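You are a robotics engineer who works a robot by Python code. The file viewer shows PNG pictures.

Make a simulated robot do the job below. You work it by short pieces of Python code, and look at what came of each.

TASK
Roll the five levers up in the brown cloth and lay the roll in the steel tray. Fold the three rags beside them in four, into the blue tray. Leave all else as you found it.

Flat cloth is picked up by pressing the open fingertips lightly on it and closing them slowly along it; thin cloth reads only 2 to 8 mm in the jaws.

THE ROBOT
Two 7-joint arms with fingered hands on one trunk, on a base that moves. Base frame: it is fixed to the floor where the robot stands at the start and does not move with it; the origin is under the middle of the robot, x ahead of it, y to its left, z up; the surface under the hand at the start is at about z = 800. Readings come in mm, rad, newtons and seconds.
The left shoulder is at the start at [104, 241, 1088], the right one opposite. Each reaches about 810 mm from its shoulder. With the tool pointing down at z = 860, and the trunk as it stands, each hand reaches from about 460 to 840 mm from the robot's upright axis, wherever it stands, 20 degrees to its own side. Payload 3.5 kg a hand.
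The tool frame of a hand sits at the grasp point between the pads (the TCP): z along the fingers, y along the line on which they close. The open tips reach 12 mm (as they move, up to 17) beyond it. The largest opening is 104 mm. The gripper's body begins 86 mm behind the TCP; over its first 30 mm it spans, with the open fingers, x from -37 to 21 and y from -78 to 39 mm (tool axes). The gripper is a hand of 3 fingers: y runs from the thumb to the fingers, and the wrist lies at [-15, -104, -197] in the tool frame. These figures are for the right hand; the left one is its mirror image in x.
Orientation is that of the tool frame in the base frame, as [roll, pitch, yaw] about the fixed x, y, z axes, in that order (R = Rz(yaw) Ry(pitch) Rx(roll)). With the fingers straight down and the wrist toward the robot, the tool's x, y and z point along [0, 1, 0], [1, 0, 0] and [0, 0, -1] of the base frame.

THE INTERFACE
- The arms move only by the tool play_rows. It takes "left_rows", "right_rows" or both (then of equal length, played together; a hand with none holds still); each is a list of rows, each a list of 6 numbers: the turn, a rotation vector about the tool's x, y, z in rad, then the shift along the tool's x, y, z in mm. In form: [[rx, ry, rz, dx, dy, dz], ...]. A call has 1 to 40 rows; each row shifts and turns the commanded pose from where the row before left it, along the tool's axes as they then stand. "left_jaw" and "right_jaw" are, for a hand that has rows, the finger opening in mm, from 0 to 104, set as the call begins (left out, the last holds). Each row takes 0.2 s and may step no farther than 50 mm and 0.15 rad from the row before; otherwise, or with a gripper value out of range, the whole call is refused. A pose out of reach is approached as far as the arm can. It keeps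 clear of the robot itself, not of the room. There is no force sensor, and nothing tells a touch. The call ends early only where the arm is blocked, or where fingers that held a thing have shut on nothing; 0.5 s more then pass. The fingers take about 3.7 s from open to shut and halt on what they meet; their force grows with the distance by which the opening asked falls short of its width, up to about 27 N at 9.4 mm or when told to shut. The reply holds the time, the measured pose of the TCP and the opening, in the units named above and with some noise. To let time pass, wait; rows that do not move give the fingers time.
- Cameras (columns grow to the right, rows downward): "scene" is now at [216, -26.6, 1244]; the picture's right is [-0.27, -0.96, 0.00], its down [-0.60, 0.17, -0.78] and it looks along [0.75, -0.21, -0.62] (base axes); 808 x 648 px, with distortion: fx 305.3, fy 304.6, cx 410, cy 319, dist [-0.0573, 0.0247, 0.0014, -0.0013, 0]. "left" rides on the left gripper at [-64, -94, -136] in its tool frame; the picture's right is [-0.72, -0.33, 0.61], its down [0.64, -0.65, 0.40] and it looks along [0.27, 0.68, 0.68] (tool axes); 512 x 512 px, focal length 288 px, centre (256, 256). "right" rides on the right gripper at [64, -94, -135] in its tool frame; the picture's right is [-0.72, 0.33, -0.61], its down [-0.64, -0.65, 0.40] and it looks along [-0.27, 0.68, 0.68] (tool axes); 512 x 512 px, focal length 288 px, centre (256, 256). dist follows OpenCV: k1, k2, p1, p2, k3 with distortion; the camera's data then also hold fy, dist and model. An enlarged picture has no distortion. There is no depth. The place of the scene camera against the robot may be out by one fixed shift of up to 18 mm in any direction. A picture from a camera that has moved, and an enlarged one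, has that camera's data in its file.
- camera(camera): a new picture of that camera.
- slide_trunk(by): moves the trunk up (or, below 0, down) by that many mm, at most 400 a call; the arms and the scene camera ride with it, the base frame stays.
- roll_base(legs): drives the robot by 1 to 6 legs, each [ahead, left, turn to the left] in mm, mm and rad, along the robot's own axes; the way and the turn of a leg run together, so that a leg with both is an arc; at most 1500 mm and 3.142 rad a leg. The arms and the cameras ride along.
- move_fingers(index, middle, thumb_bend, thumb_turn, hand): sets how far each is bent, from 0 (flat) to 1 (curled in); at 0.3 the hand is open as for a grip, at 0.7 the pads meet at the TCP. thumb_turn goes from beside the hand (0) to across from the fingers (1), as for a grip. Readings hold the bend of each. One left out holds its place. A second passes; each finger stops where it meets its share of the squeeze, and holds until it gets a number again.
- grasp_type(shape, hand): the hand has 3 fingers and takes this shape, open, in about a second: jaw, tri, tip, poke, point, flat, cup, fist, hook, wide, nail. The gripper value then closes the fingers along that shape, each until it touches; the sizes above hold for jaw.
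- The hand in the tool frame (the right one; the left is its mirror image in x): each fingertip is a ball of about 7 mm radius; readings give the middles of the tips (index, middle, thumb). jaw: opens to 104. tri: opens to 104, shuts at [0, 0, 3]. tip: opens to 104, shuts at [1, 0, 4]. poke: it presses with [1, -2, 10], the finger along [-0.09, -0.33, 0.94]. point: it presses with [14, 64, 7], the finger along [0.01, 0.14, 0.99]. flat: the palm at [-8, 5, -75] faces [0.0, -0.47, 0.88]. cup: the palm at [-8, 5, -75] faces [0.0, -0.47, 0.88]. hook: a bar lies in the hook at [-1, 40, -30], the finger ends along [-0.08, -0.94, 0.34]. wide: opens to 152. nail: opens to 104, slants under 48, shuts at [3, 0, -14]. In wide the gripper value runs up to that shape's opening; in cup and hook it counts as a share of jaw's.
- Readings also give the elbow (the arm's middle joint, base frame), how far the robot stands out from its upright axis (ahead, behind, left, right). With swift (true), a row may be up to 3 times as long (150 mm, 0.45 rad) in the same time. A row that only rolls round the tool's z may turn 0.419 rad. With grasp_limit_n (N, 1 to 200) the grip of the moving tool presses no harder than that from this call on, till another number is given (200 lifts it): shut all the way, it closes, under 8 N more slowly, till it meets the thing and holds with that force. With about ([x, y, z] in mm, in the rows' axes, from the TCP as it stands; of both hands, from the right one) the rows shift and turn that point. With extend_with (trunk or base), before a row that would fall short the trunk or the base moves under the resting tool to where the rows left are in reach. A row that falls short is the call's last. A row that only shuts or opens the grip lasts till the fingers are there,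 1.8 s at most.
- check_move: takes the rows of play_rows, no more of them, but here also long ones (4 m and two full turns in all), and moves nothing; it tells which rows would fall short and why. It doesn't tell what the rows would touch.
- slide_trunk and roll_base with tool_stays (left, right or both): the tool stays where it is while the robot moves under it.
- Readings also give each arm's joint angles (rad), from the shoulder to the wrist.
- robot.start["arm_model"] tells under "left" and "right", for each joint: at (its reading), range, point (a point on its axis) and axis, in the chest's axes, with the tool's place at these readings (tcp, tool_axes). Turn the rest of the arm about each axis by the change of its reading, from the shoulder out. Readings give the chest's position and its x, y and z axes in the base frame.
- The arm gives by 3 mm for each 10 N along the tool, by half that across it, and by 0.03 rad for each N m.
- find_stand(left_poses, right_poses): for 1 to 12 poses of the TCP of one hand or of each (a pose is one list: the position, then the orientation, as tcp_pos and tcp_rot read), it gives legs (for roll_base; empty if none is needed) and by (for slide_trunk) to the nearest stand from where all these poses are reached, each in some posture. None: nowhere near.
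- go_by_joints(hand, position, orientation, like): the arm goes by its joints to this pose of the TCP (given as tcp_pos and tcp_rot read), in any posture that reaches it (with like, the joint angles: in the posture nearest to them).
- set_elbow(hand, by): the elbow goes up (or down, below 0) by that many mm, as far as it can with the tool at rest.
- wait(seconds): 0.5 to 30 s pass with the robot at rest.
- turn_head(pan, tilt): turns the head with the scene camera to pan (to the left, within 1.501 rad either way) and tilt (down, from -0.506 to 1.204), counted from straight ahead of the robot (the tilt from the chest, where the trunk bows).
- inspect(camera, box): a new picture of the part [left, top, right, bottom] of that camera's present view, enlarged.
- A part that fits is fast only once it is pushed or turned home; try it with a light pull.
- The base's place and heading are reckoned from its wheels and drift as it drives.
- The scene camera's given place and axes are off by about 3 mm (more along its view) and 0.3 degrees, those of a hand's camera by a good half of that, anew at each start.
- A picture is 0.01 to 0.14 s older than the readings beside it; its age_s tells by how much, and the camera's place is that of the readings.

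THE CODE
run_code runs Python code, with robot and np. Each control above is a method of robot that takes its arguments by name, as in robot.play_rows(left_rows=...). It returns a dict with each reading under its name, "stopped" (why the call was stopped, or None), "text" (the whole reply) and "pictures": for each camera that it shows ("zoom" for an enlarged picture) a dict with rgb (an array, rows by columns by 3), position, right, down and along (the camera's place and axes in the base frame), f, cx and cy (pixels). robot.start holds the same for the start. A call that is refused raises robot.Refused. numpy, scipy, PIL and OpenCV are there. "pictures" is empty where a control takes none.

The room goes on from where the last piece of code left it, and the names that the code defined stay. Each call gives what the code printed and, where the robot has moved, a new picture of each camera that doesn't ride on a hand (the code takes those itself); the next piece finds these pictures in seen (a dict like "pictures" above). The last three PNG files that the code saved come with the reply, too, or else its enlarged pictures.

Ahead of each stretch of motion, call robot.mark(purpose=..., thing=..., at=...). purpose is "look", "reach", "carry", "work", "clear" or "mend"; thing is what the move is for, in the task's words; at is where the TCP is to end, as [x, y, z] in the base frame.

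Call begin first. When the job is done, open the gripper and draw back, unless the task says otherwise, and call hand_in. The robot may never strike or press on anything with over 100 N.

Request:
begin()

```text
The code runs in /workdir/runs/start0.
time_s: 0.0
left_tcp_pos: [563.1, 69.5, 938.0]
left_tcp_rot: [3.141, 0.0, 1.571]
left_width: 103.6
left_shape: jaw
left_bend: [0.3, 0.3, 0.3, 0.97]
left_fingertips: [[-5.6, 58.7, 2.9], [11.1, 59.0, 4.1], [0.5, -59.1, 2.1]]
left_joint angles: [1.696, 0.445, -1.278, 1.874, 0.904, -1.686, 1.286]
left_elbow: [388.0, 346.0, 1064.0]
right_tcp_pos: [425.8, -328.9, 965.6]
right_tcp_rot: [3.14, 0.0, 1.571]
right_width: 103.6
right_shape: jaw
right_bend: [0.3, 0.3, 0.3, 0.97]
right_fingertips: [[5.7, 58.8, 3.1], [-11.0, 59.0, 4.7], [0.6, -59.6, 1.8]]
right_joint angles: [0.674, 1.449, -0.047, 2.45, -1.848, 1.501, -2.262]
right_elbow: [147.0, -540.0, 1065.0]
trunk travel left (down, up): [-186.0, 568.0]
robot x, y, heading: [1.8, -1.3, 0.0]
stands out: [640.0, 240.0, 410.0, 610.0]
chest position: [85.1, 0.0, 1092.3]
chest axes: [[0.9717, 0.0, -0.2363], [0.0, 1.0, 0.0], [0.2363, 0.0, 0.9717]]
head pan, tilt: [-0.271, 0.675]
at 0 s; pictures: scene
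```

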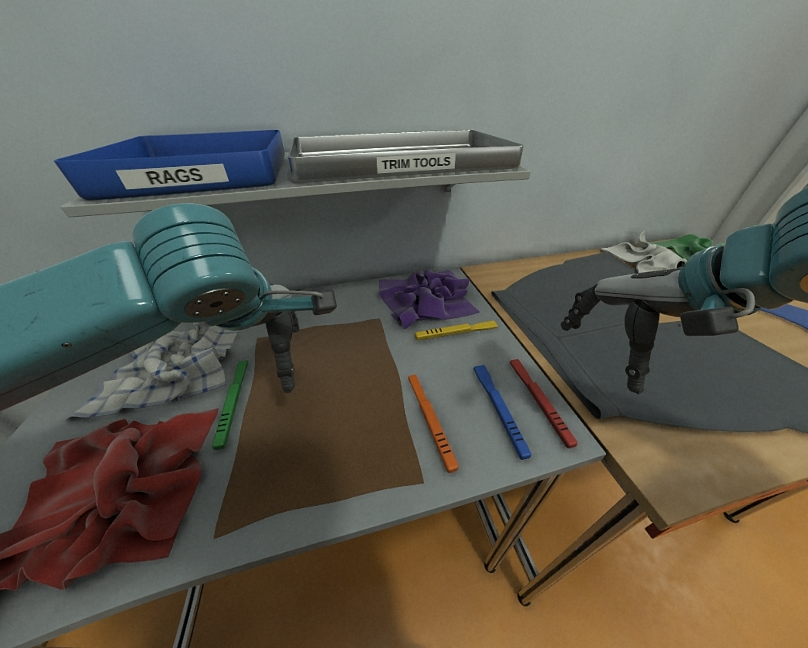

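```python
import json
s=robot.start
print(s.keys())
for k,v in s.items():
    if k not in('pictures',): print(k, v)
p=s['pictures']['scene']
print({k:v for k,v in p.items() if k!='rgb'})
from PIL import Image
for c in ['left','right']:
    r=robot.camera(camera=c)
    q=r['pictures'][c]
    print(c,{k:v for k,v in q.items() if k!='rgb'})
    Image.fromarray(q['rgb']).save(c+'.png')
Image.fromarray(p['rgb']).resize((1616,1296),Image.LANCZOS).save('scene2.png')
```

```text
dict_keys(['stopped', 'text', 'time_s', 'left_tcp_pos', 'left_tcp_rot', 'left_width', 'left_shape', 'left_bend', 'left_fingertips', 'left_joint angles', 'left_elbow', 'right_tcp_pos', 'right_tcp_rot', 'right_width', 'right_shape', 'right_bend', 'right_fingertips', 'right_joint angles', 'right_elbow', 'trunk travel left (down, up)', 'robot x, y, heading', 'stands out', 'chest position', 'chest axes', 'head pan, tilt', 'pictures', 'arm_model'])
stopped None
text time_s: 0.0
left_tcp_pos: [563.1, 69.5, 938.0]
left_tcp_rot: [3.141, 0.0, 1.571]
left_width: 103.6
left_shape: jaw
left_bend: [0.3, 0.3, 0.3, 0.97]
left_fingertips: [[-5.6, 58.7, 2.9], [11.1, 59.0, 4.1], [0.5, -59.1, 2.1]]
left_joint angles: [1.696, 0.445, -1.278, 1.874, 0.904, -1.686, 1.286]
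left_elbow: [388.0, 346.0, 1064.0]
right_tcp_pos: [425.8, -328.9, 965.6]
right_tcp_rot: [3.14, 0.0, 1.571]
right_width: 103.6
right_shape: jaw
right_bend: [0.3, 0.3, 0.3, 0.97]
right_fingertips: [[5.7, 58.8, 3.1], [-11.0, 59.0, 4.7], [0.6, -59.6, 1.8]]
right_joint angles: [0.674, 1.449, -0.047, 2.45, -1.848, 1.501, -2.262]
right_elbow: [147.0, -540.0, 1065.0]
trunk travel left (down, up): [-186.0, 568.0]
robot x, y, heading: [1.8, -1.3, 0.0]
stands out: [640.0, 240.0, 410.0, 610.0]
chest position: [85.1, 0.0, 1092.3]
chest axes: [[0.9717, 0.0, -0.2363], [0.0, 1.0, 0.0], [0.2363, 0.0, 0.9717]]
head pan, tilt: [-0.271, 0.675]
time_s 0.0
left_tcp_pos [563.1, 69.5, 938.0]
left_tcp_rot [3.141, 0.0, 1.571]
left_width 103.6
left_shape jaw
left_bend [0.3, 0.3, 0.3, 0.97]
left_fingertips [[-5.6, 58.7, 2.9], [11.1, 59.0, 4.1], [0.5, -59.1, 2.1]]
left_joint angles [1.696, 0.445, -1.278, 1.874, 0.904, -1.686, 1.286]
left_elbow [388.0, 346.0, 1064.0]
right_tcp_pos [425.8, -328.9, 965.6]
right_tcp_rot [3.14, 0.0, 1.571]
right_width 103.6
right_shape jaw
right_bend [0.3, 0.3, 0.3, 0.97]
right_fingertips [[5.7, 58.8, 3.1], [-11.0, 59.0, 4.7], [0.6, -59.6, 1.8]]
right_joint angles [0.674, 1.449, -0.047, 2.45, -1.848, 1.501, -2.262]
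right_elbow [147.0, -540.0, 1065.0]
trunk travel left (down, up) [-186.0, 568.0]
robot x, y, heading [1.8, -1.3, 0.0]
stands out [640.0, 240.0, 410.0, 610.0]
chest position [85.1, 0.0, 1092.3]
chest axes [[0.9717, 0.0, -0.2363], [0.0, 1.0, 0.0], [0.2363, 0.0, 0.9717]]
head pan, tilt [-0.271, 0.675]
arm_model {'left': {'at': [1.69611, 0.44541, -1.27793, 1.87518, 0.90356, -1.68651, 1.28683], 'range': [[-1.15192, 2.96706], [-0.40143, 2.56563], [-2.56563, 2.56563], [0.03491, 2.51327], [-2.86234, 2.86234], [-2.00713, 2.00713], [-3.00197, 3.00197]], 'point': [[20.0, 173.5, 0.0], [20.0, 240.5, 0.0], [101.0, 279.5, 10.2], [300.8, 345.6, 43.7], [336.3, 265.1, 75.4], [352.9, 84.6, 130.1], [395.4, 84.6, 95.2]], 'axis': [[0.0, -1.0, 0.0], [-0.1249, 0.0, 0.9922], [-0.8953, -0.4309, -0.1127], [0.243, -0.2605, -0.9344], [-0.0877, 0.9534, -0.2886], [-0.6085, -0.2806, -0.7422], [-0.7733, -0.0003, 0.6341]], 'slides': [False, False, False, False, False, False, False], 'tcp': [501.0, 69.5, -37.0], 'tool_axes': [[-0.0005, 1.0, -0.0002], [0.9718, 0.0005, 0.236], [0.236, -0.0001, -0.9718]]}, 'right': {'at': [0.67457, 1.44845, -0.0466, 2.45027, -1.84761, 1.50116, -2.26282], 'range': [[-1.15192, 2.96706], [-0.40143, 2.56563], [-2.56563, 2.56563], [0.03491, 2.51327], [-2.86234, 2.86234], [-2.00713, 2.00713], [-3.00197, 3.00197]], 'point': [[20.0, -173.5, 0.0], [20.0, -240.5, 0.0], [26.9, -330.3, -8.6], [66.2, -539.7, -11.9], [126.3, -489.3, 39.3], [212.8, -343.9, 124.2], [255.4, -343.9, 89.3]], 'axis': [[0.0, -1.0, 0.0], [-0.781, 0.0, -0.6245], [0.0762, -0.9925, -0.0954], [-0.5828, -0.122, 0.8034], [0.457, 0.7683, 0.4482], [-0.4871, 0.6378, -0.5966], [0.7742, -0.0008, -0.6329]], 'slides': [False, False, False, False, False, False, False], 'tcp': [361.1, -329.0, -42.7], 'tool_axes': [[0.0004, 1.0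, -0.0008], [0.9714, -0.0002, 0.2374], [0.2374, -0.0009, -0.9714]]}}
{'position': array([ 216. ,  -26.6, 1244. ]), 'right': array([-0.2666, -0.9638,  0.    ]), 'down': array([-0.6022,  0.1666, -0.7807]), 'along': array([ 0.7525, -0.2082, -0.6249]), 'f': 305.3, 'cx': 410.0, 'cy': 319.0, 'fy': 304.6, 'dist': array([-0.0573,  0.0247,  0.0014, -0.0013,  0.    ]), 'model': 'radial', 'age_s': 0.101}
left {'position': array([ 468.8,    6.1, 1073.3]), 'right': array([-0.3264, -0.7201, -0.6124]), 'down': array([-0.6521,  0.6405, -0.4056]), 'along': array([ 0.6842,  0.267 , -0.6786]), 'f': 288.0, 'cx': 256.0, 'cy': 256.0, 'age_s': 0.103}
right {'position': array([ 332.3, -265.3, 1100.5]), 'right': array([ 0.324 , -0.7183,  0.6157]), 'down': array([-0.6529, -0.6408, -0.4039]), 'along': array([ 0.6847, -0.2711, -0.6765]), 'f': 288.0, 'cx': 256.0, 'cy': 256.0, 'age_s': 0.1}
at 0 s; pictures: left.png, right.png, scene2.png
```

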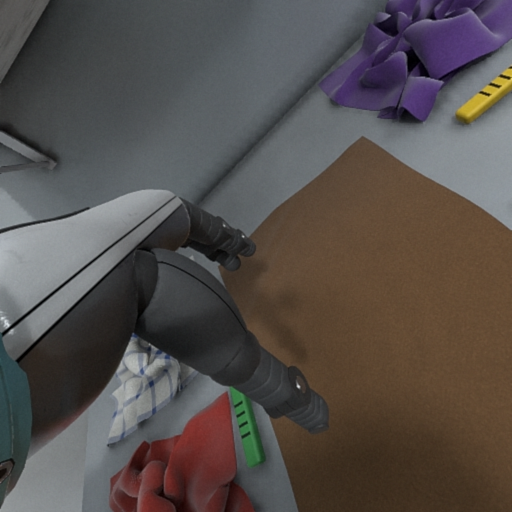

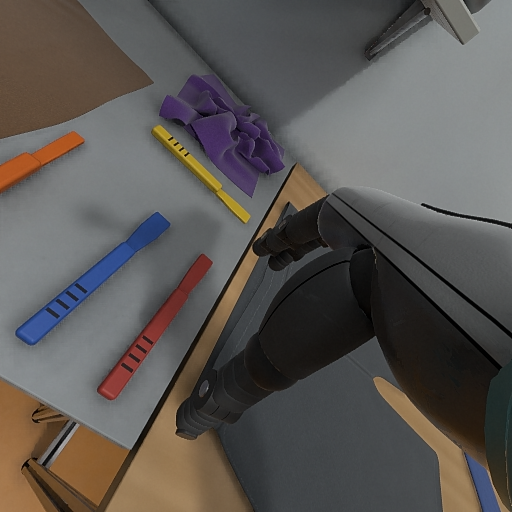

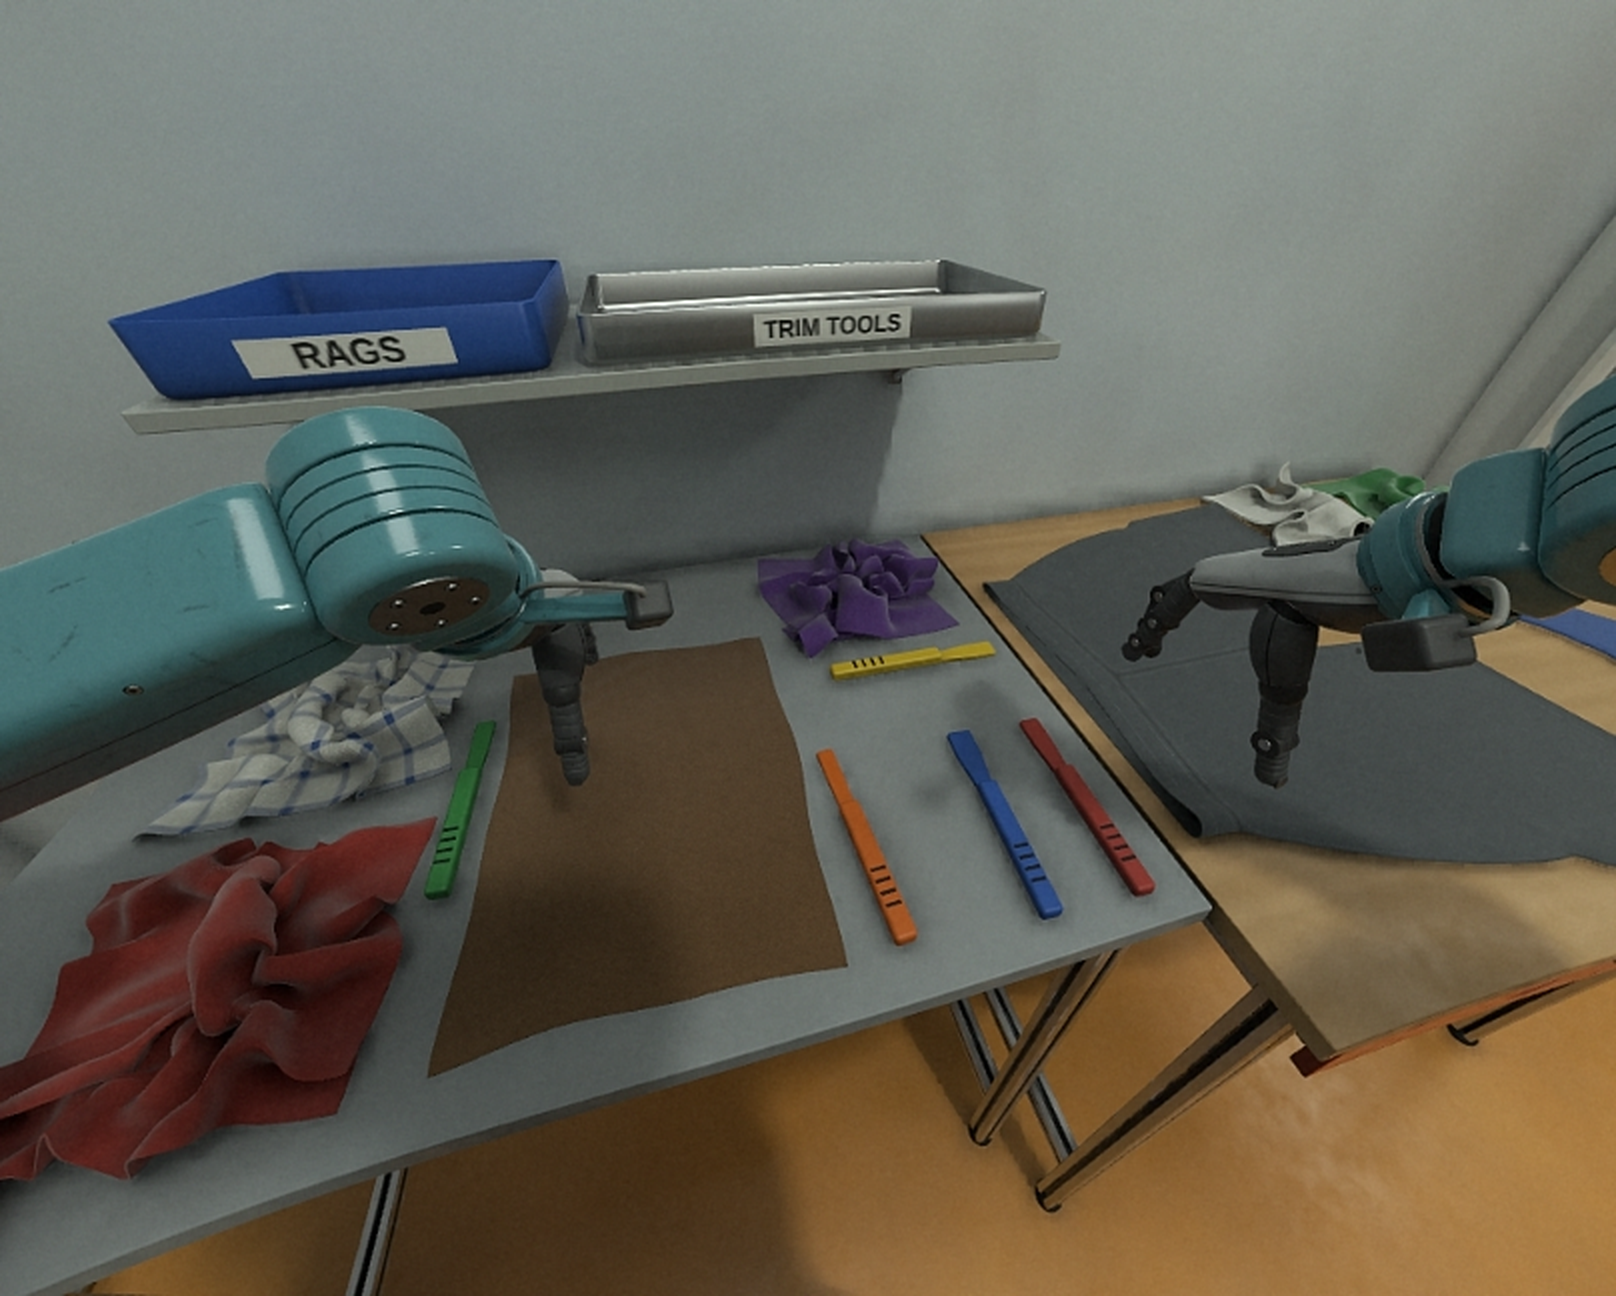

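```python
import cv2, time
from PIL import Image, ImageDraw
from scipy.spatial.transform import Rotation as Rot
np.set_printoptions(precision=1,suppress=True,linewidth=150)
def Kof(p): return np.array([[p['f'],0,p['cx']],[0,p.get('fy',p['f']),p['cy']],[0,0,1.]])
def Rc(p): return np.array([p['right'],p['down'],p['along']],float)
def dist(p):
    d=p.get('dist',None)
    return np.zeros(5) if d is None else np.array(d,float)
def proj(p,P):
    P=np.atleast_2d(np.array(P,float)); c=(P-p['position'])@Rc(p).T
    x=c[:,0]/c[:,2]; y=c[:,1]/c[:,2]; k1,k2,p1,p2,k3=dist(p)
    r2=x*x+y*y; rad=1+k1*r2+k2*r2*r2+k3*r2**3
    xd=x*rad+2*p1*x*y+p2*(r2+2*x*x); yd=y*rad+p1*(r2+2*y*y)+2*p2*x*y
    uv=np.stack([p['f']*xd+p['cx'],p.get('fy',p['f'])*yd+p['cy']],1)
    uv[c[:,2]<=1]=-1e4
    return uv
def ray(p,uv):
    uv=np.array(uv,float).reshape(-1,1,2)
    n=cv2.undistortPointsIter(uv,Kof(p),dist(p),None,None,(3,50,1e-9)).reshape(-1,2)
    d=np.c_[n,np.ones(len(n))]@Rc(p)
    return d/np.linalg.norm(d,axis=1,keepdims=True)
def onz(p,uv,z=800):
    d=ray(p,uv); t=(z-p['position'][2])/d[:,2]
    return p['position']+d*t[:,None]
def tri(*obs):
    A=np.zeros((3,3));b=np.zeros(3);L=[]
    for p,uv in obs:
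        d=ray(p,uv)[0];M=np.eye(3)-np.outer(d,d);A+=M;b+=M@p['position'];L.append((M,p['position']))
    X=np.linalg.solve(A,b)
    return X,np.array([np.linalg.norm(M@(X-o)) for M,o in L])
def ortho(p,x0,x1,y0,y1,z=800,s=1.5,grid=50,name=None):
    # picture: up = +x, left = +y
    W=int((y1-y0)*s);H=int((x1-x0)*s)
    yy=y1-(np.arange(W)+.5)/s; xx=x1-(np.arange(H)+.5)/s
    X,Y=np.meshgrid(xx,yy,indexing='ij')
    uv=proj(p,np.c_[X.ravel(),Y.ravel(),np.full(X.size,z)]).reshape(H,W,2).astype(np.float32)
    im=cv2.remap(p['rgb'],uv[...,0],uv[...,1],cv2.INTER_CUBIC)
    I=Image.fromarray(im)
    if grid:
        D=ImageDraw.Draw(I,'RGBA')
        for x in range(int(np.ceil(x0/grid))*grid,int(x1)+1,grid):
            v=(x1-x)*s;D.line([(0,v),(W,v)],fill=(255,255,255,60));D.text((2,v+1),str(x),fill=(255,255,0,255))
        for y in range(int(np.ceil(y0/grid))*grid,int(y1)+1,grid):
            u=(y1-y)*s;D.line([(u,0),(u,H)],fill=(255,255,255,60));D.text((u+2,2),str(y),fill=(255,255,0,255))
    if name: I.save(name)
    return I
def cam(c): return robot.camera(camera=c)['pictures'][c]
def zoom(c,box): return robot.inspect(camera=c,box=list(box))['pictures']['zoom']
def save(p,name,k=1):
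    I=Image.fromarray(p['rgb'])
    if k!=1: I=I.resize((int(I.width*k),int(I.height*k)),Image.LANCZOS)
    I.save(name)
S0=cam('scene');L0=cam('left');R0=cam('right')
ortho(S0,250,950,-450,650,name='o1.png',s=1.4)
ortho(R0,250,950,-450,150,name='o2.png',s=1.4)
ortho(L0,250,950,-450,650,name='o3.png',s=1.4)
```

```text
at 0 s; pictures: o1.png, o2.png, o3.png
```

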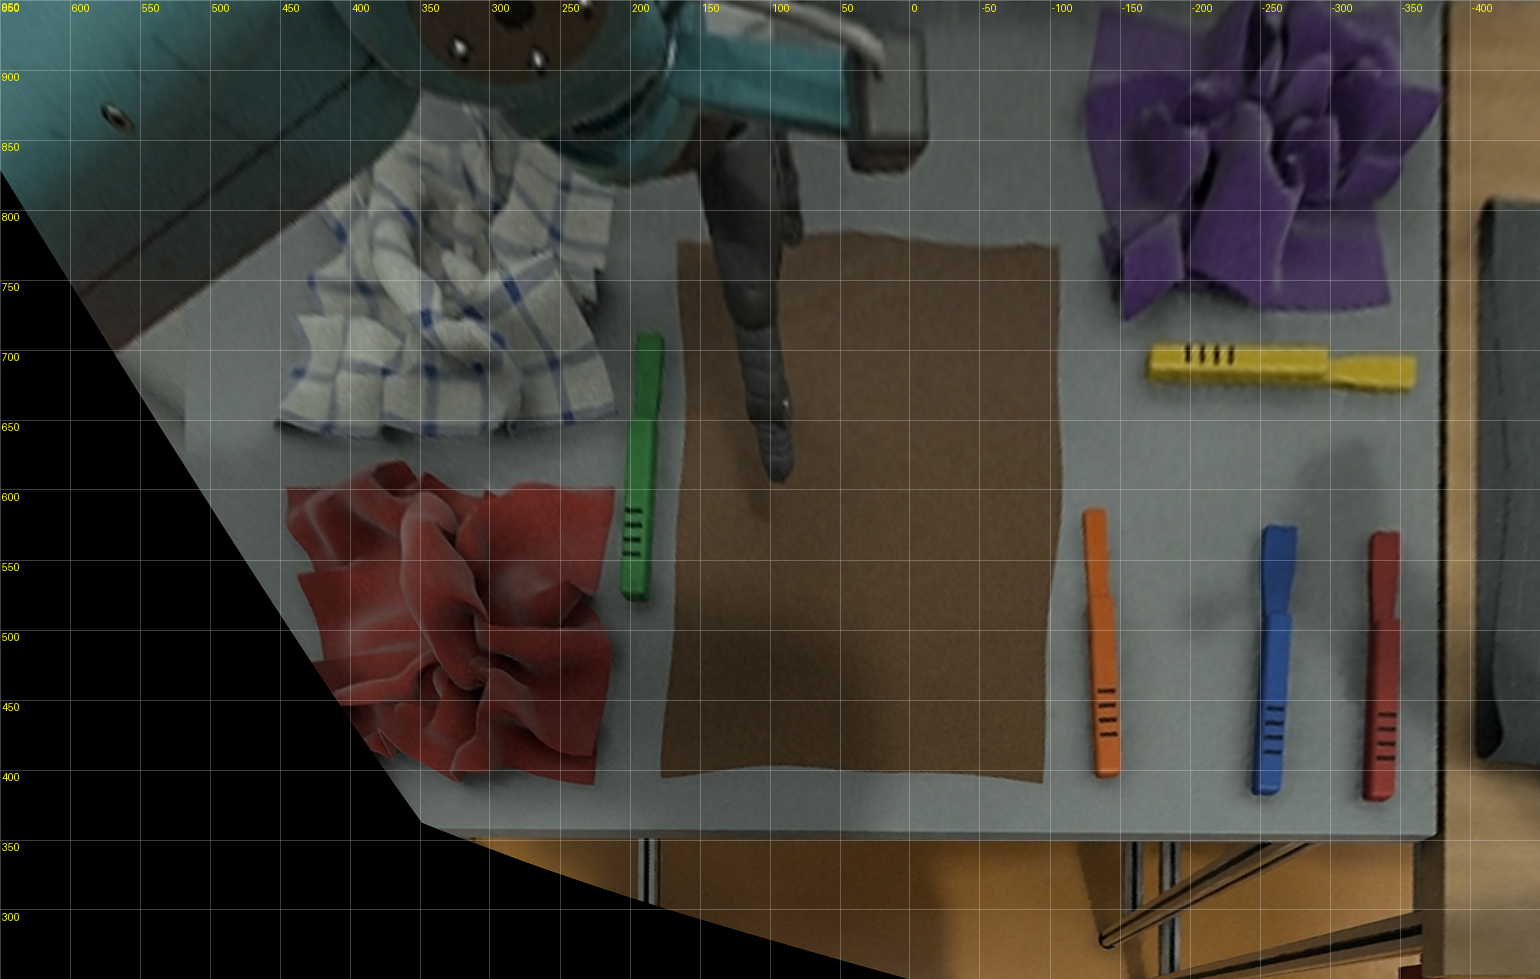

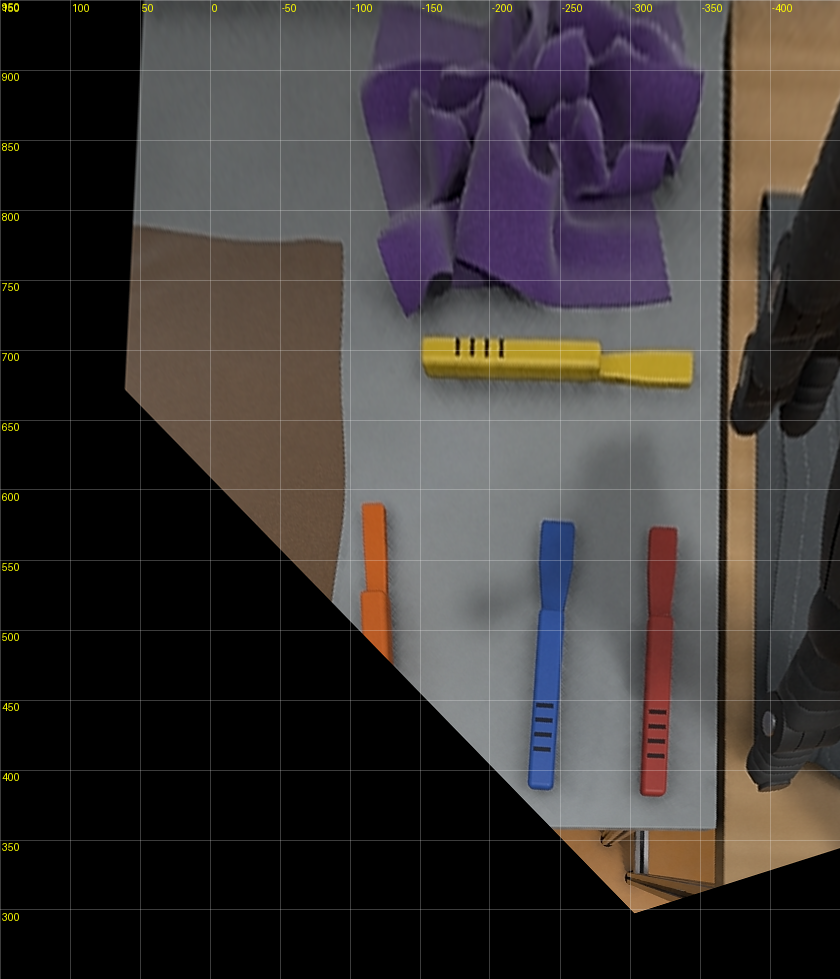

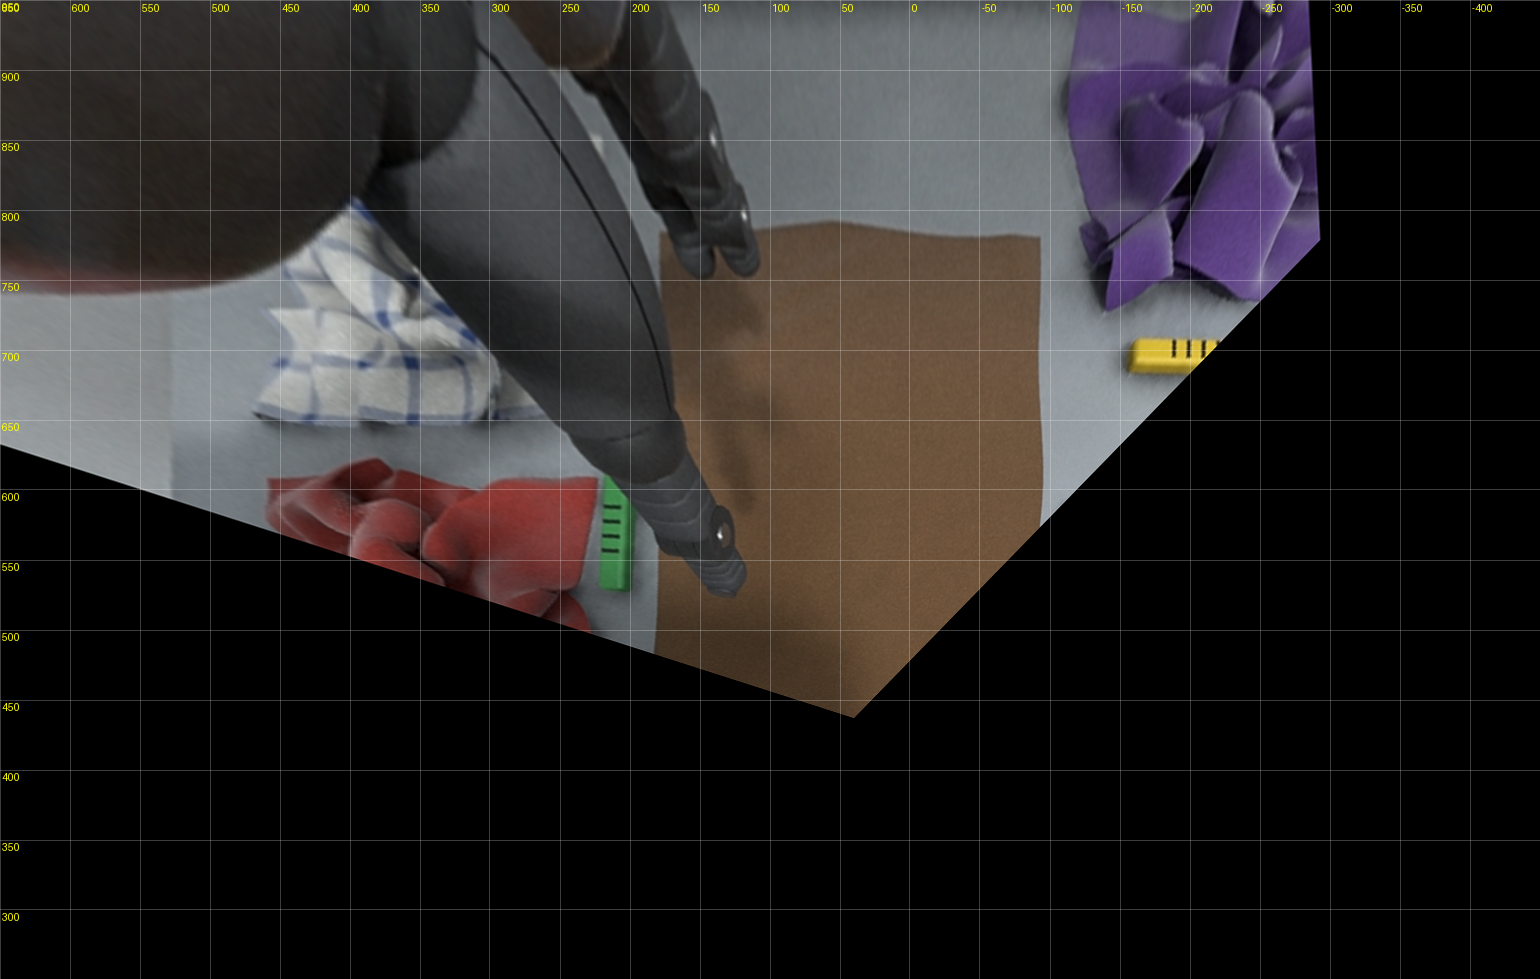

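```python
Z1=zoom('scene',[380,250,620,490]); save(Z1,'z1.png')
Z2=zoom('right',[0,70,300,370]); save(Z2,'z2.png')
Z3=zoom('scene',[40,60,300,320]); save(Z3,'z3.png')
for z in (Z1,Z2,Z3): print(z['rgb'].shape,{k:v for k,v in z.items() if k!='rgb'})
```

```text
(648, 808, 3) {'position': array([ 216. ,  -26.6, 1244. ]), 'right': array([-0.3, -1. ,  0. ]), 'down': array([-0.6,  0.2, -0.8]), 'along': array([ 0.8, -0.2, -0.6]), 'f': 797.7, 'cx': 159.9, 'cy': 186.3, 'age_s': 0.101}
(512, 512, 3) {'position': array([ 332.3, -265.3, 1100.5]), 'right': array([ 0.3, -0.7,  0.6]), 'down': array([-0.7, -0.6, -0.4]), 'along': array([ 0.7, -0.3, -0.7]), 'f': 491.5, 'cx': 436.9, 'cy': 317.4, 'age_s': 0.1}
(648, 808, 3) {'position': array([ 216. ,  -26.6, 1244. ]), 'right': array([-0.3, -1. ,  0. ]), 'down': array([-0.6,  0.2, -0.8]), 'along': array([ 0.8, -0.2, -0.6]), 'f': 732.7, 'cx': 991.9, 'cy': 645.3, 'age_s': 0.101}
at 0 s; pictures: z1.png, z2.png, z3.png
```

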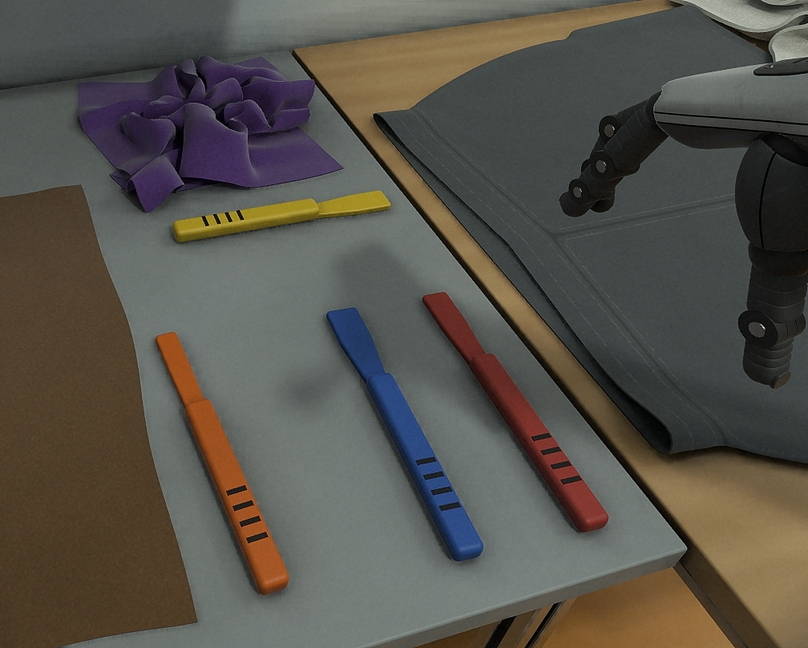

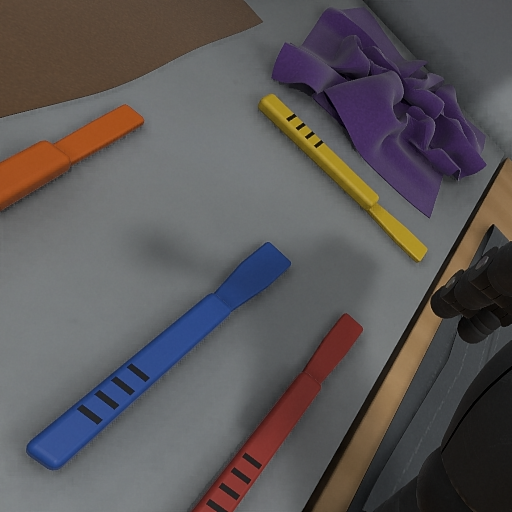

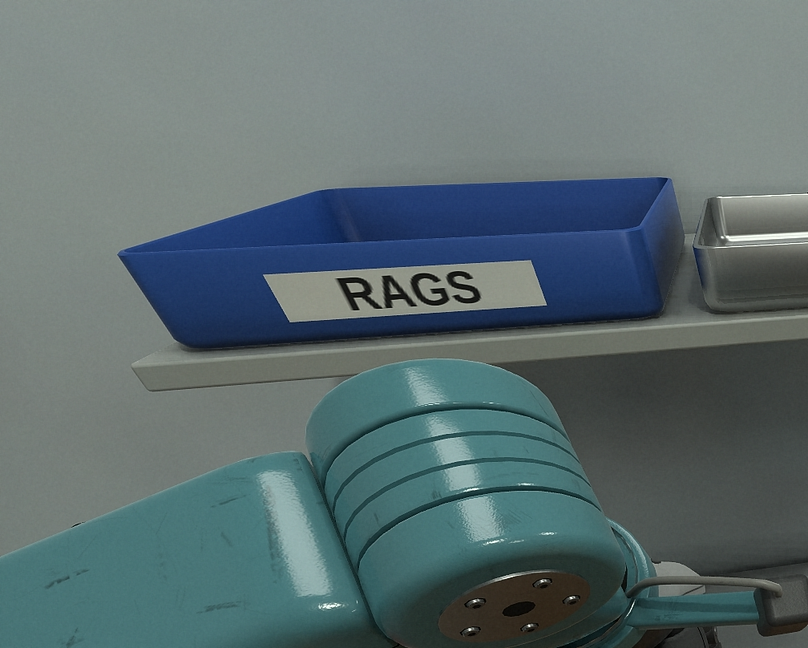

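```python
Z4=zoom('scene',[275,80,545,240]); save(Z4,'z4.png')
Z5=zoom('right',[350,0,512,162]); save(Z5,'z5.png',1.5)
Z6=zoom('left',[320,0,512,192]); save(Z6,'z6.png',1.5)
```

```text
at 0 s; pictures: z4.png, z5.png, z6.png
```

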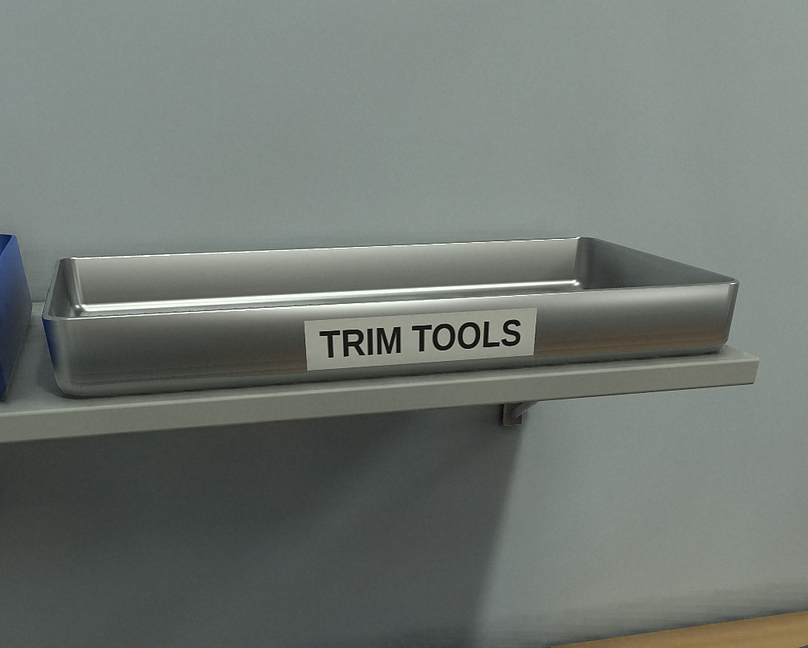

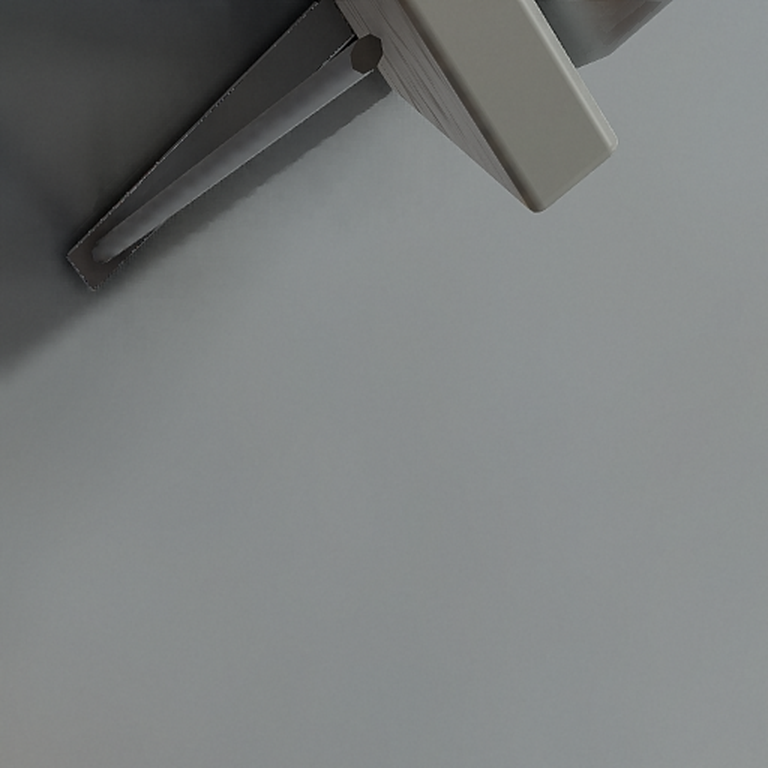

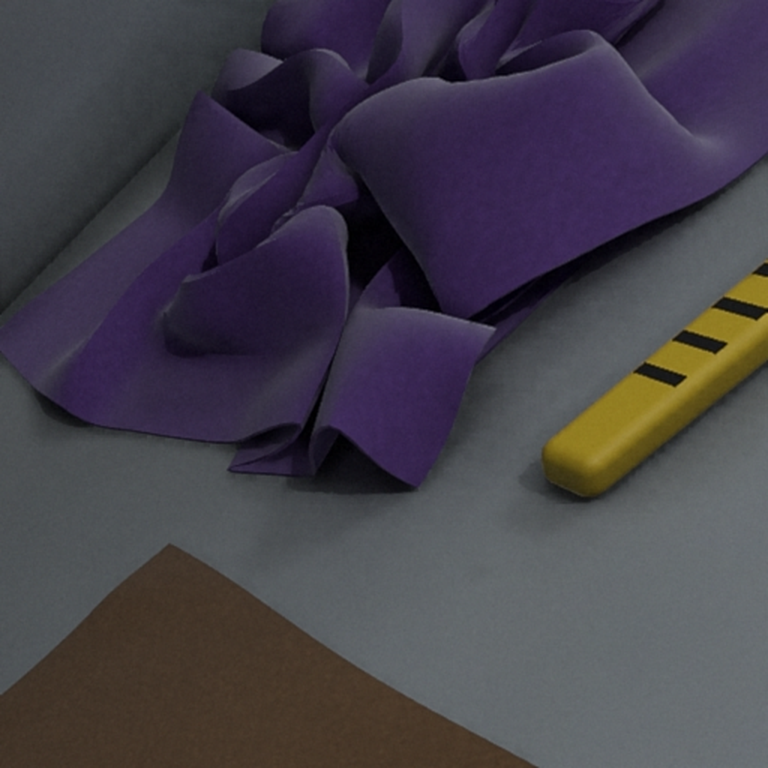

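```python
from scipy.optimize import least_squares
corr={
'clothFR':[('s',Z1,(81,185)),('r',Z2,(263,21)),('l',Z6,(169/1.5,544/1.5))],
'ym1':[('s',Z1,(205,221)),('r',Z2,(291.5,118)),('l',Z6,(660/1.5,375/1.5))],
'ym4':[('s',Z1,(241,215)),('r',Z2,(318,144))],
'b1':[('s',Z1,(426,461)),('r',Z2,(138,373))],
'b4':[('s',Z1,(449,506.5)),('r',Z2,(90,414.5))],
'pNR':[('s',Z1,(343,168)),('r',Z2,(430,217))],
'tab':[('s',Z1,(687,548)),('r',R0,(132,448))],
'pflap':[('s',Z1,(146,212)),('r',Z2,(272,80)),('l',Z6,(417/1.5,487/1.5))],
'shelfRt':[('s',Z4,(759,358)),('r',Z5,(618/1.5,146/1.5))],
'shelfRb':[('s',Z4,(754,383)),('r',Z5,(537/1.5,212/1.5))],
'brack':[('s',Z4,(512,426)),('r',Z5,(80/1.5,275/1.5))],
'redFR':[('s',S0,(218,408.5)),('l',L0,(228,391.5))],
'chkNL':[('s',S0,(66.5,418.5)),('l',L0,(108,446))],
}
def adj(p,v):
    q=dict(p); R=Rot.from_rotvec(v[3:6]).as_matrix()
    q['position']=np.array(p['position'])+v[:3]
    for k in('right','down','along'): q[k]=R@p[k]
    return q
def res(v,show=False):
    V={'s':v[:6],'r':v[6:12],'l':v[12:18]};out=[]
    for n,ob in corr.items():
        o=[(adj(p,V[c]),uv) for c,p,uv in ob]
        X,e=tri(*o)
        for p,uv in o: out+=list((proj(p,X)[0]-uv)/1.0)
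        if show: print(n,X,e)
    out+=list(v[:3]/10)+list(v[3:6]/0.004)+list(v[6:9]/1.5)+list(v[9:12]/0.003)+list(v[12:15]/1.5)+list(v[15:18]/0.003)
    return np.array(out)
sol=least_squares(res,np.zeros(18),x_scale=[1,1,1,.002,.002,.002]*3)
res(sol.x,True);print(np.round(sol.x,4).tolist(),sol.cost)
```

```text
clothFR [780.5 -93.7 797.3] [0.5 0.3 0.3]
ym1 [ 690.2 -181.2  809.3] [0.2 0.2 0.1]
ym4 [ 685.9 -211.2  812.2] [0.3 0.3]
b1 [ 441.4 -241.   811.6] [0. 0.]
b4 [ 412.  -239.   810.7] [0. 0.]
pNR [ 738.2 -330.4  799.5] [0.1 0.1]
tab [ 359.8 -363.4  796.9] [0.2 0.2]
pflap [ 728.6 -141.4  795.6] [1.1 0.9 0.4]
shelfRt [ 680.8 -344.7 1128.9] [0.1 0.1]
shelfRb [ 680.2 -344.6 1116.1] [0.1 0.1]
brack [ 970.3 -319.5 1017.6] [0.4 0.4]
redFR [609.7 227.  793.6] [0.4 0.4]
chkNL [653.3 470.3 796.9] [0.2 0.2]
[3.1506, 13.5564, -2.7632, -0.001, -0.0048, 0.001, 0.4895, -0.3331, 0.3517, -0.0, 0.0014, 0.0003, -0.5603, 0.0278, -0.2894, 0.0011, 0.001, -0.0013] 5.957153671001899
at 0 s; pictures: none, as the robot has not moved
```

```python
VS=sol.x[:6].copy()
def fix(p): return adj(p,VS)
def onx(p,uv,x):
    d=ray(p,uv); t=(x-p['position'][0])/d[:,0]
    return p['position']+d*t[:,None]
z4=fix(Z4);z3=fix(Z3);z1=fix(Z1);s0=fix(S0)
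print('shelf front top',onz(z4,[(759,358),(0,413)],1129),onz(z3,[(131,367),(800,318)],1129))
print('shelf front at x=680',onx(z4,[(759,358),(0,413)],680),onx(z3,[(131,367),(800,318)],680))
print('steel bottom front',onz(z4,[(70,398),(720,353)],1129))
for x in (690,700,710):
    a=onx(z4,[(42,318),(740,281)],x);print('steel rim front',a, 'rear',onz(z4,[(62,259),(588,236)],a[:,2].mean()))
print('blue bottom front',onz(z3,[(185,348),(655,318)],1129))
for x in (685,695,705):
    a=onx(z3,[(119,253),(640,228)],x);print('blue rim front',a, 'rear',onz(z3,[(325,190),(668,178)],a[:,2].mean()))
ortho(z1,350,750,-400,-80,z=810,s=2.5,name='o1.png')
Z7=zoom('scene',[170,310,440,550]);ortho(fix(Z7),350,800,-150,280,z=799,s=2,name='o2.png');save(Z7,'z7.png')
```

```text
shelf front top [[ 680.2 -344.2 1129. ]
 [ 676.8   51.  1129. ]] [[ 669.2  286.4 1129. ]
 [ 671.9  -25.2 1129. ]]
shelf front at x=680 [[ 680.  -344.1 1129. ]
 [ 680.    51.4 1128.2]] [[ 680.   293.6 1126.3]
 [ 680.   -25.5 1127. ]]
steel bottom front [[ 695.1   20.7 1129. ]
 [ 696.8 -330.  1129. ]]
steel rim front [[ 690.    24.7 1164.2]
 [ 690.  -328.8 1165.3]] rear [[ 877.    20.6 1164.7]
 [ 896.5 -336.5 1164.7]]
steel rim front [[ 700.    25.6 1162.5]
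 [ 700.  -335.5 1163.6]] rear [[ 890.9   21.3 1163.1]
 [ 910.9 -343.3 1163.1]]
steel rim front [[ 710.    26.4 1160.9]
 [ 710.  -342.2 1162. ]] rear [[ 904.9   22.  1161.5]
 [ 925.3 -350.2 1161.5]]
blue bottom front [[ 697.9  278.6 1129. ]
 [ 693.8   53.8 1129. ]]
blue rim front [[ 685.   271.9 1174. ]
 [ 685.    48.1 1174.8]] rear [[ 903.4  270.1 1174.4]
 [ 911.9   49.2 1174.4]]
blue rim front [[ 695.   278.  1172.5]
 [ 695.    49.5 1173.4]] rear [[ 918.1  276.2 1173. ]
 [ 926.8   50.5 1173. ]]
blue rim front [[ 705.   284.2 1171.1]
 [ 705.    50.8 1172. ]] rear [[ 932.8  282.3 1171.5]
 [ 941.6   51.8 1171.5]]
at 0 s; pictures: o1.png, o2.png, z7.png
```

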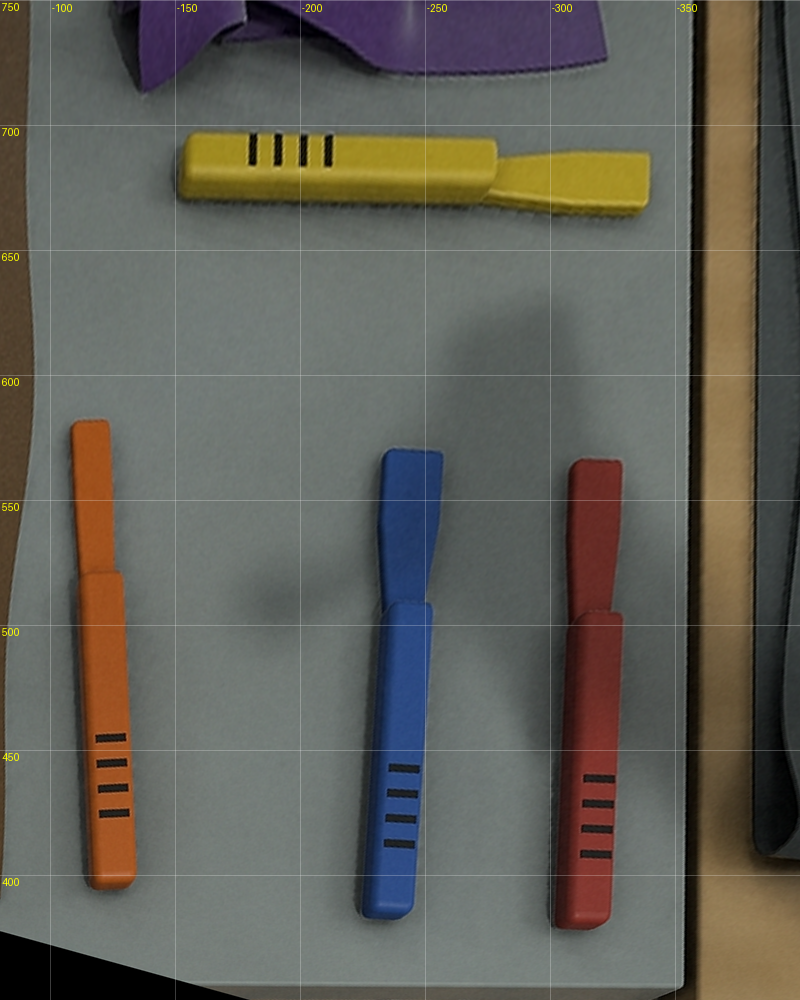

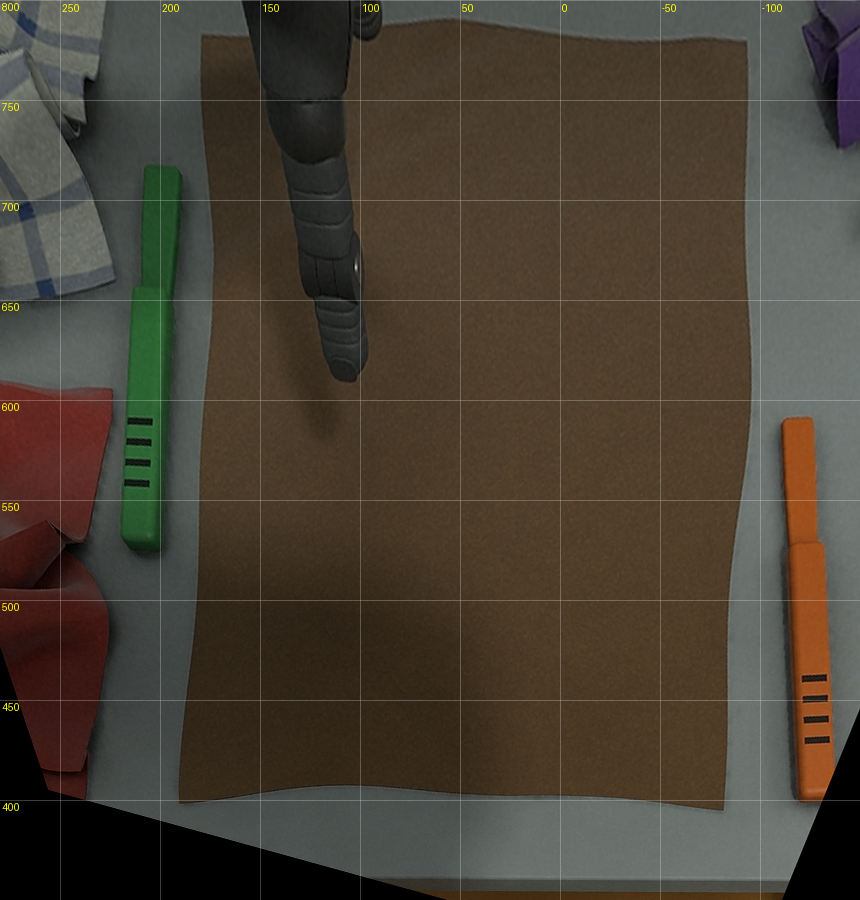

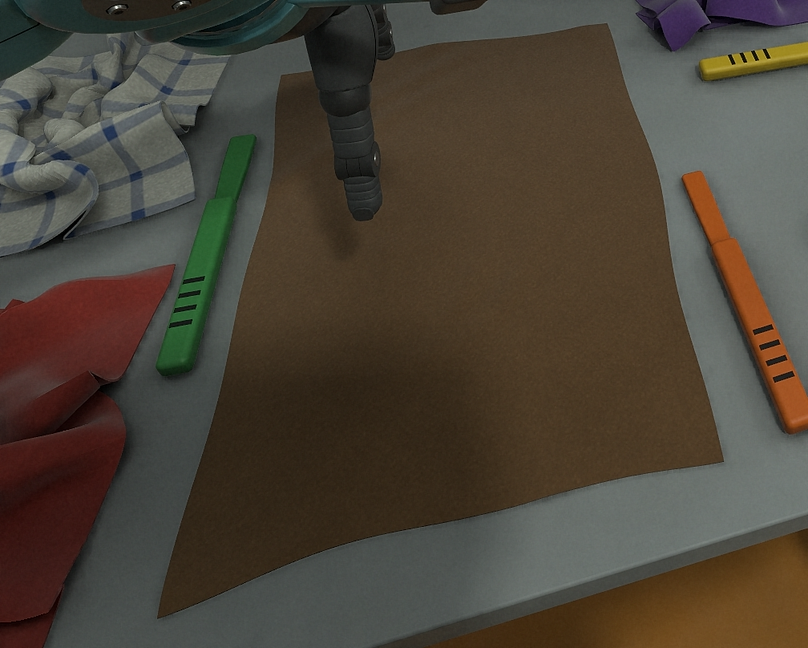

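```python
from scipy.spatial.transform import Slerp
RSTD=np.array([[0,1,0],[1,0,0],[0,0,-1.]])
def ori(yaw=0,pitch=0,roll=0):
    # yaw: heading of thumb->fingers line; pitch>0: tips lean toward fingers' side; roll>0: tips lean to the left of that heading
    return Rot.from_euler('z',yaw,degrees=True).as_matrix()@Rot.from_euler('y',-pitch,degrees=True).as_matrix()@Rot.from_euler('x',roll,degrees=True).as_matrix()@RSTD
def rpy2R(e): return Rot.from_euler('xyz',e).as_matrix()
def R2rpy(R): return Rot.from_matrix(R).as_euler('xyz')
ST=dict(robot.start)
CMD={h:(np.array(ST[h+'_tcp_pos'],float),rpy2R(ST[h+'_tcp_rot'])) for h in('left','right')}
AM=robot.start['arm_model']
def fk(h,q,chest=None,full=False):
    m=AM[h];R=np.eye(3);t=np.zeros(3);pts=[]
    for i in range(7):
        a=np.array(m['axis'][i]);a=a/np.linalg.norm(a);pt=np.array(m['point'][i])
        pts.append(R@pt+t)
        Ri=Rot.from_rotvec(a*(q[i]-m['at'][i])).as_matrix()
        t=R@(pt-Ri@pt)+t;R=R@Ri
    p=R@np.array(m['tcp'])+t;Rt=R@np.array(m['tool_axes']).T
    cp,cR=chest if chest else (np.array(ST['chest position']),np.array(ST['chest axes']).T)
    if full: return cp+cR@p,cR@Rt,np.array([cp+cR@x for x in pts])
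    return cp+cR@p,cR@Rt
for h in('left','right'):
    p,R,pts=fk(h,ST[h+'_joint angles'],full=True);print(p,pts)
def rows_from(p,R,poses):
    out=[]
    for p2,R2 in poses:
        out.append([float(x) for x in np.r_[Rot.from_matrix(R.T@R2).as_rotvec(),R.T@(np.array(p2)-p)]]);p,R=np.array(p2,float),R2
    return out
def chk(**kw):
    a={h+'_rows':rows_from(*CMD[h],w) for h,w in kw.items()}
    r=robot.check_move(**a);return r['text']
print(chk(right=[((460,-310,870),ori(90)),((460,-310,810),ori(90)),((460,-310,870),ori(90)),((500,40,870),ori(0)),((500,40,810),ori(0))]))
print(chk(left=[((600,207,870),ori(-90)),((600,207,810),ori(-90)),((600,207,870),ori(-90)),((500,60,870),ori(0)),((500,60,810),ori(0))]))
print(chk(left=[((415,150,870),ori(0)),((415,150,810),ori(0))],right=[((415,-50,870),ori(0)),((415,-50,810),ori(0))]))
print(chk(left=[((765,150,870),ori(0)),((765,150,810),ori(0))],right=[((765,-50,870),ori(0)),((765,-50,810),ori(0))]))
```

```text
[563.3  69.4 937.8] [[ 104.5  173.5 1087.6]
 [ 104.5  240.5 1087.6]
 [ 185.7  279.5 1078.3]
 [ 387.8  345.5 1063.6]
 [ 429.8  265.  1086. ]
 [ 459.    84.5 1135.3]
 [ 492.    84.5 1091.3]]
[ 425.9 -329.2  965.3] [[ 104.5 -173.5 1087.6]
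 [ 104.5 -240.5 1087.6]
 [ 109.2 -330.3 1077.6]
 [ 146.5 -539.7 1065.2]
 [ 217.1 -489.3 1100.7]
 [ 321.3 -344.  1162.6]
 [ 354.5 -344.  1118.6]]
right hand would fall short: row 1, 2, 3, 4, 5 (row 1: joint 7 at its end (1 is at the shoulder); short by 65.0 mm and 0.995 rad; another posture of the arm reaches the last pose; with extend_with the robot looks for a place from which the rows are in reach)
right fingertips at the last pose, as now bent (base frame): [[558.0, 46.0, 807.0], [559.0, 29.0, 806.0], [441.0, 40.0, 808.0]]
every row is in reach
left fingertips at the last pose, as now bent (base frame): [[558.0, 54.0, 807.0], [559.0, 71.0, 806.0], [441.0, 60.0, 808.0]]
left hand would fall short: row 1, 2 (row 1: joint 4 at its end (1 is at the shoulder); short by 16.0 mm and 0.0 rad; the last pose is in reach with the trunk moved by 50.0 mm; with extend_with the robot looks for a place from which the rows are in reach)
right hand would fall short: row 1, 2 (row 1: joint 4 at its end (1 is at the shoulder); short by 257.0 mm and 0.0 rad; another posture of the arm reaches the last pose; with extend_with the robot looks for a place from which the rows are in reach)
left fingertips at the last pose, as now bent (base frame): [[473.0, 144.0, 807.0], [474.0, 161.0, 806.0], [356.0, 150.0, 808.0]]
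right fingertips at the last pose, as now bent (base frame): [[473.0, -44.0, 807.0], [474.0, -61.0, 806.0], [356.0, -50.0, 808.0]]
right hand would fall short: row 2 (row 2: the arm is stretched; short by 40.0 mm and 0.0 rad; the last pose is in reach with the trunk moved by -150.0 mm; with extend_with the robot looks for a place from which the rows are in reach)
left fingertips at the last pose, as now bent (base frame): [[823.0, 144.0, 807.0], [824.0, 161.0, 806.0], [706.0, 150.0, 808.0]]
right fingertips at the last pose, as now bent (base frame): [[823.0, -44.0, 807.0], [824.0, -61.0, 806.0], [706.0, -50.0, 808.0]]
at 0 s; pictures: scene
```

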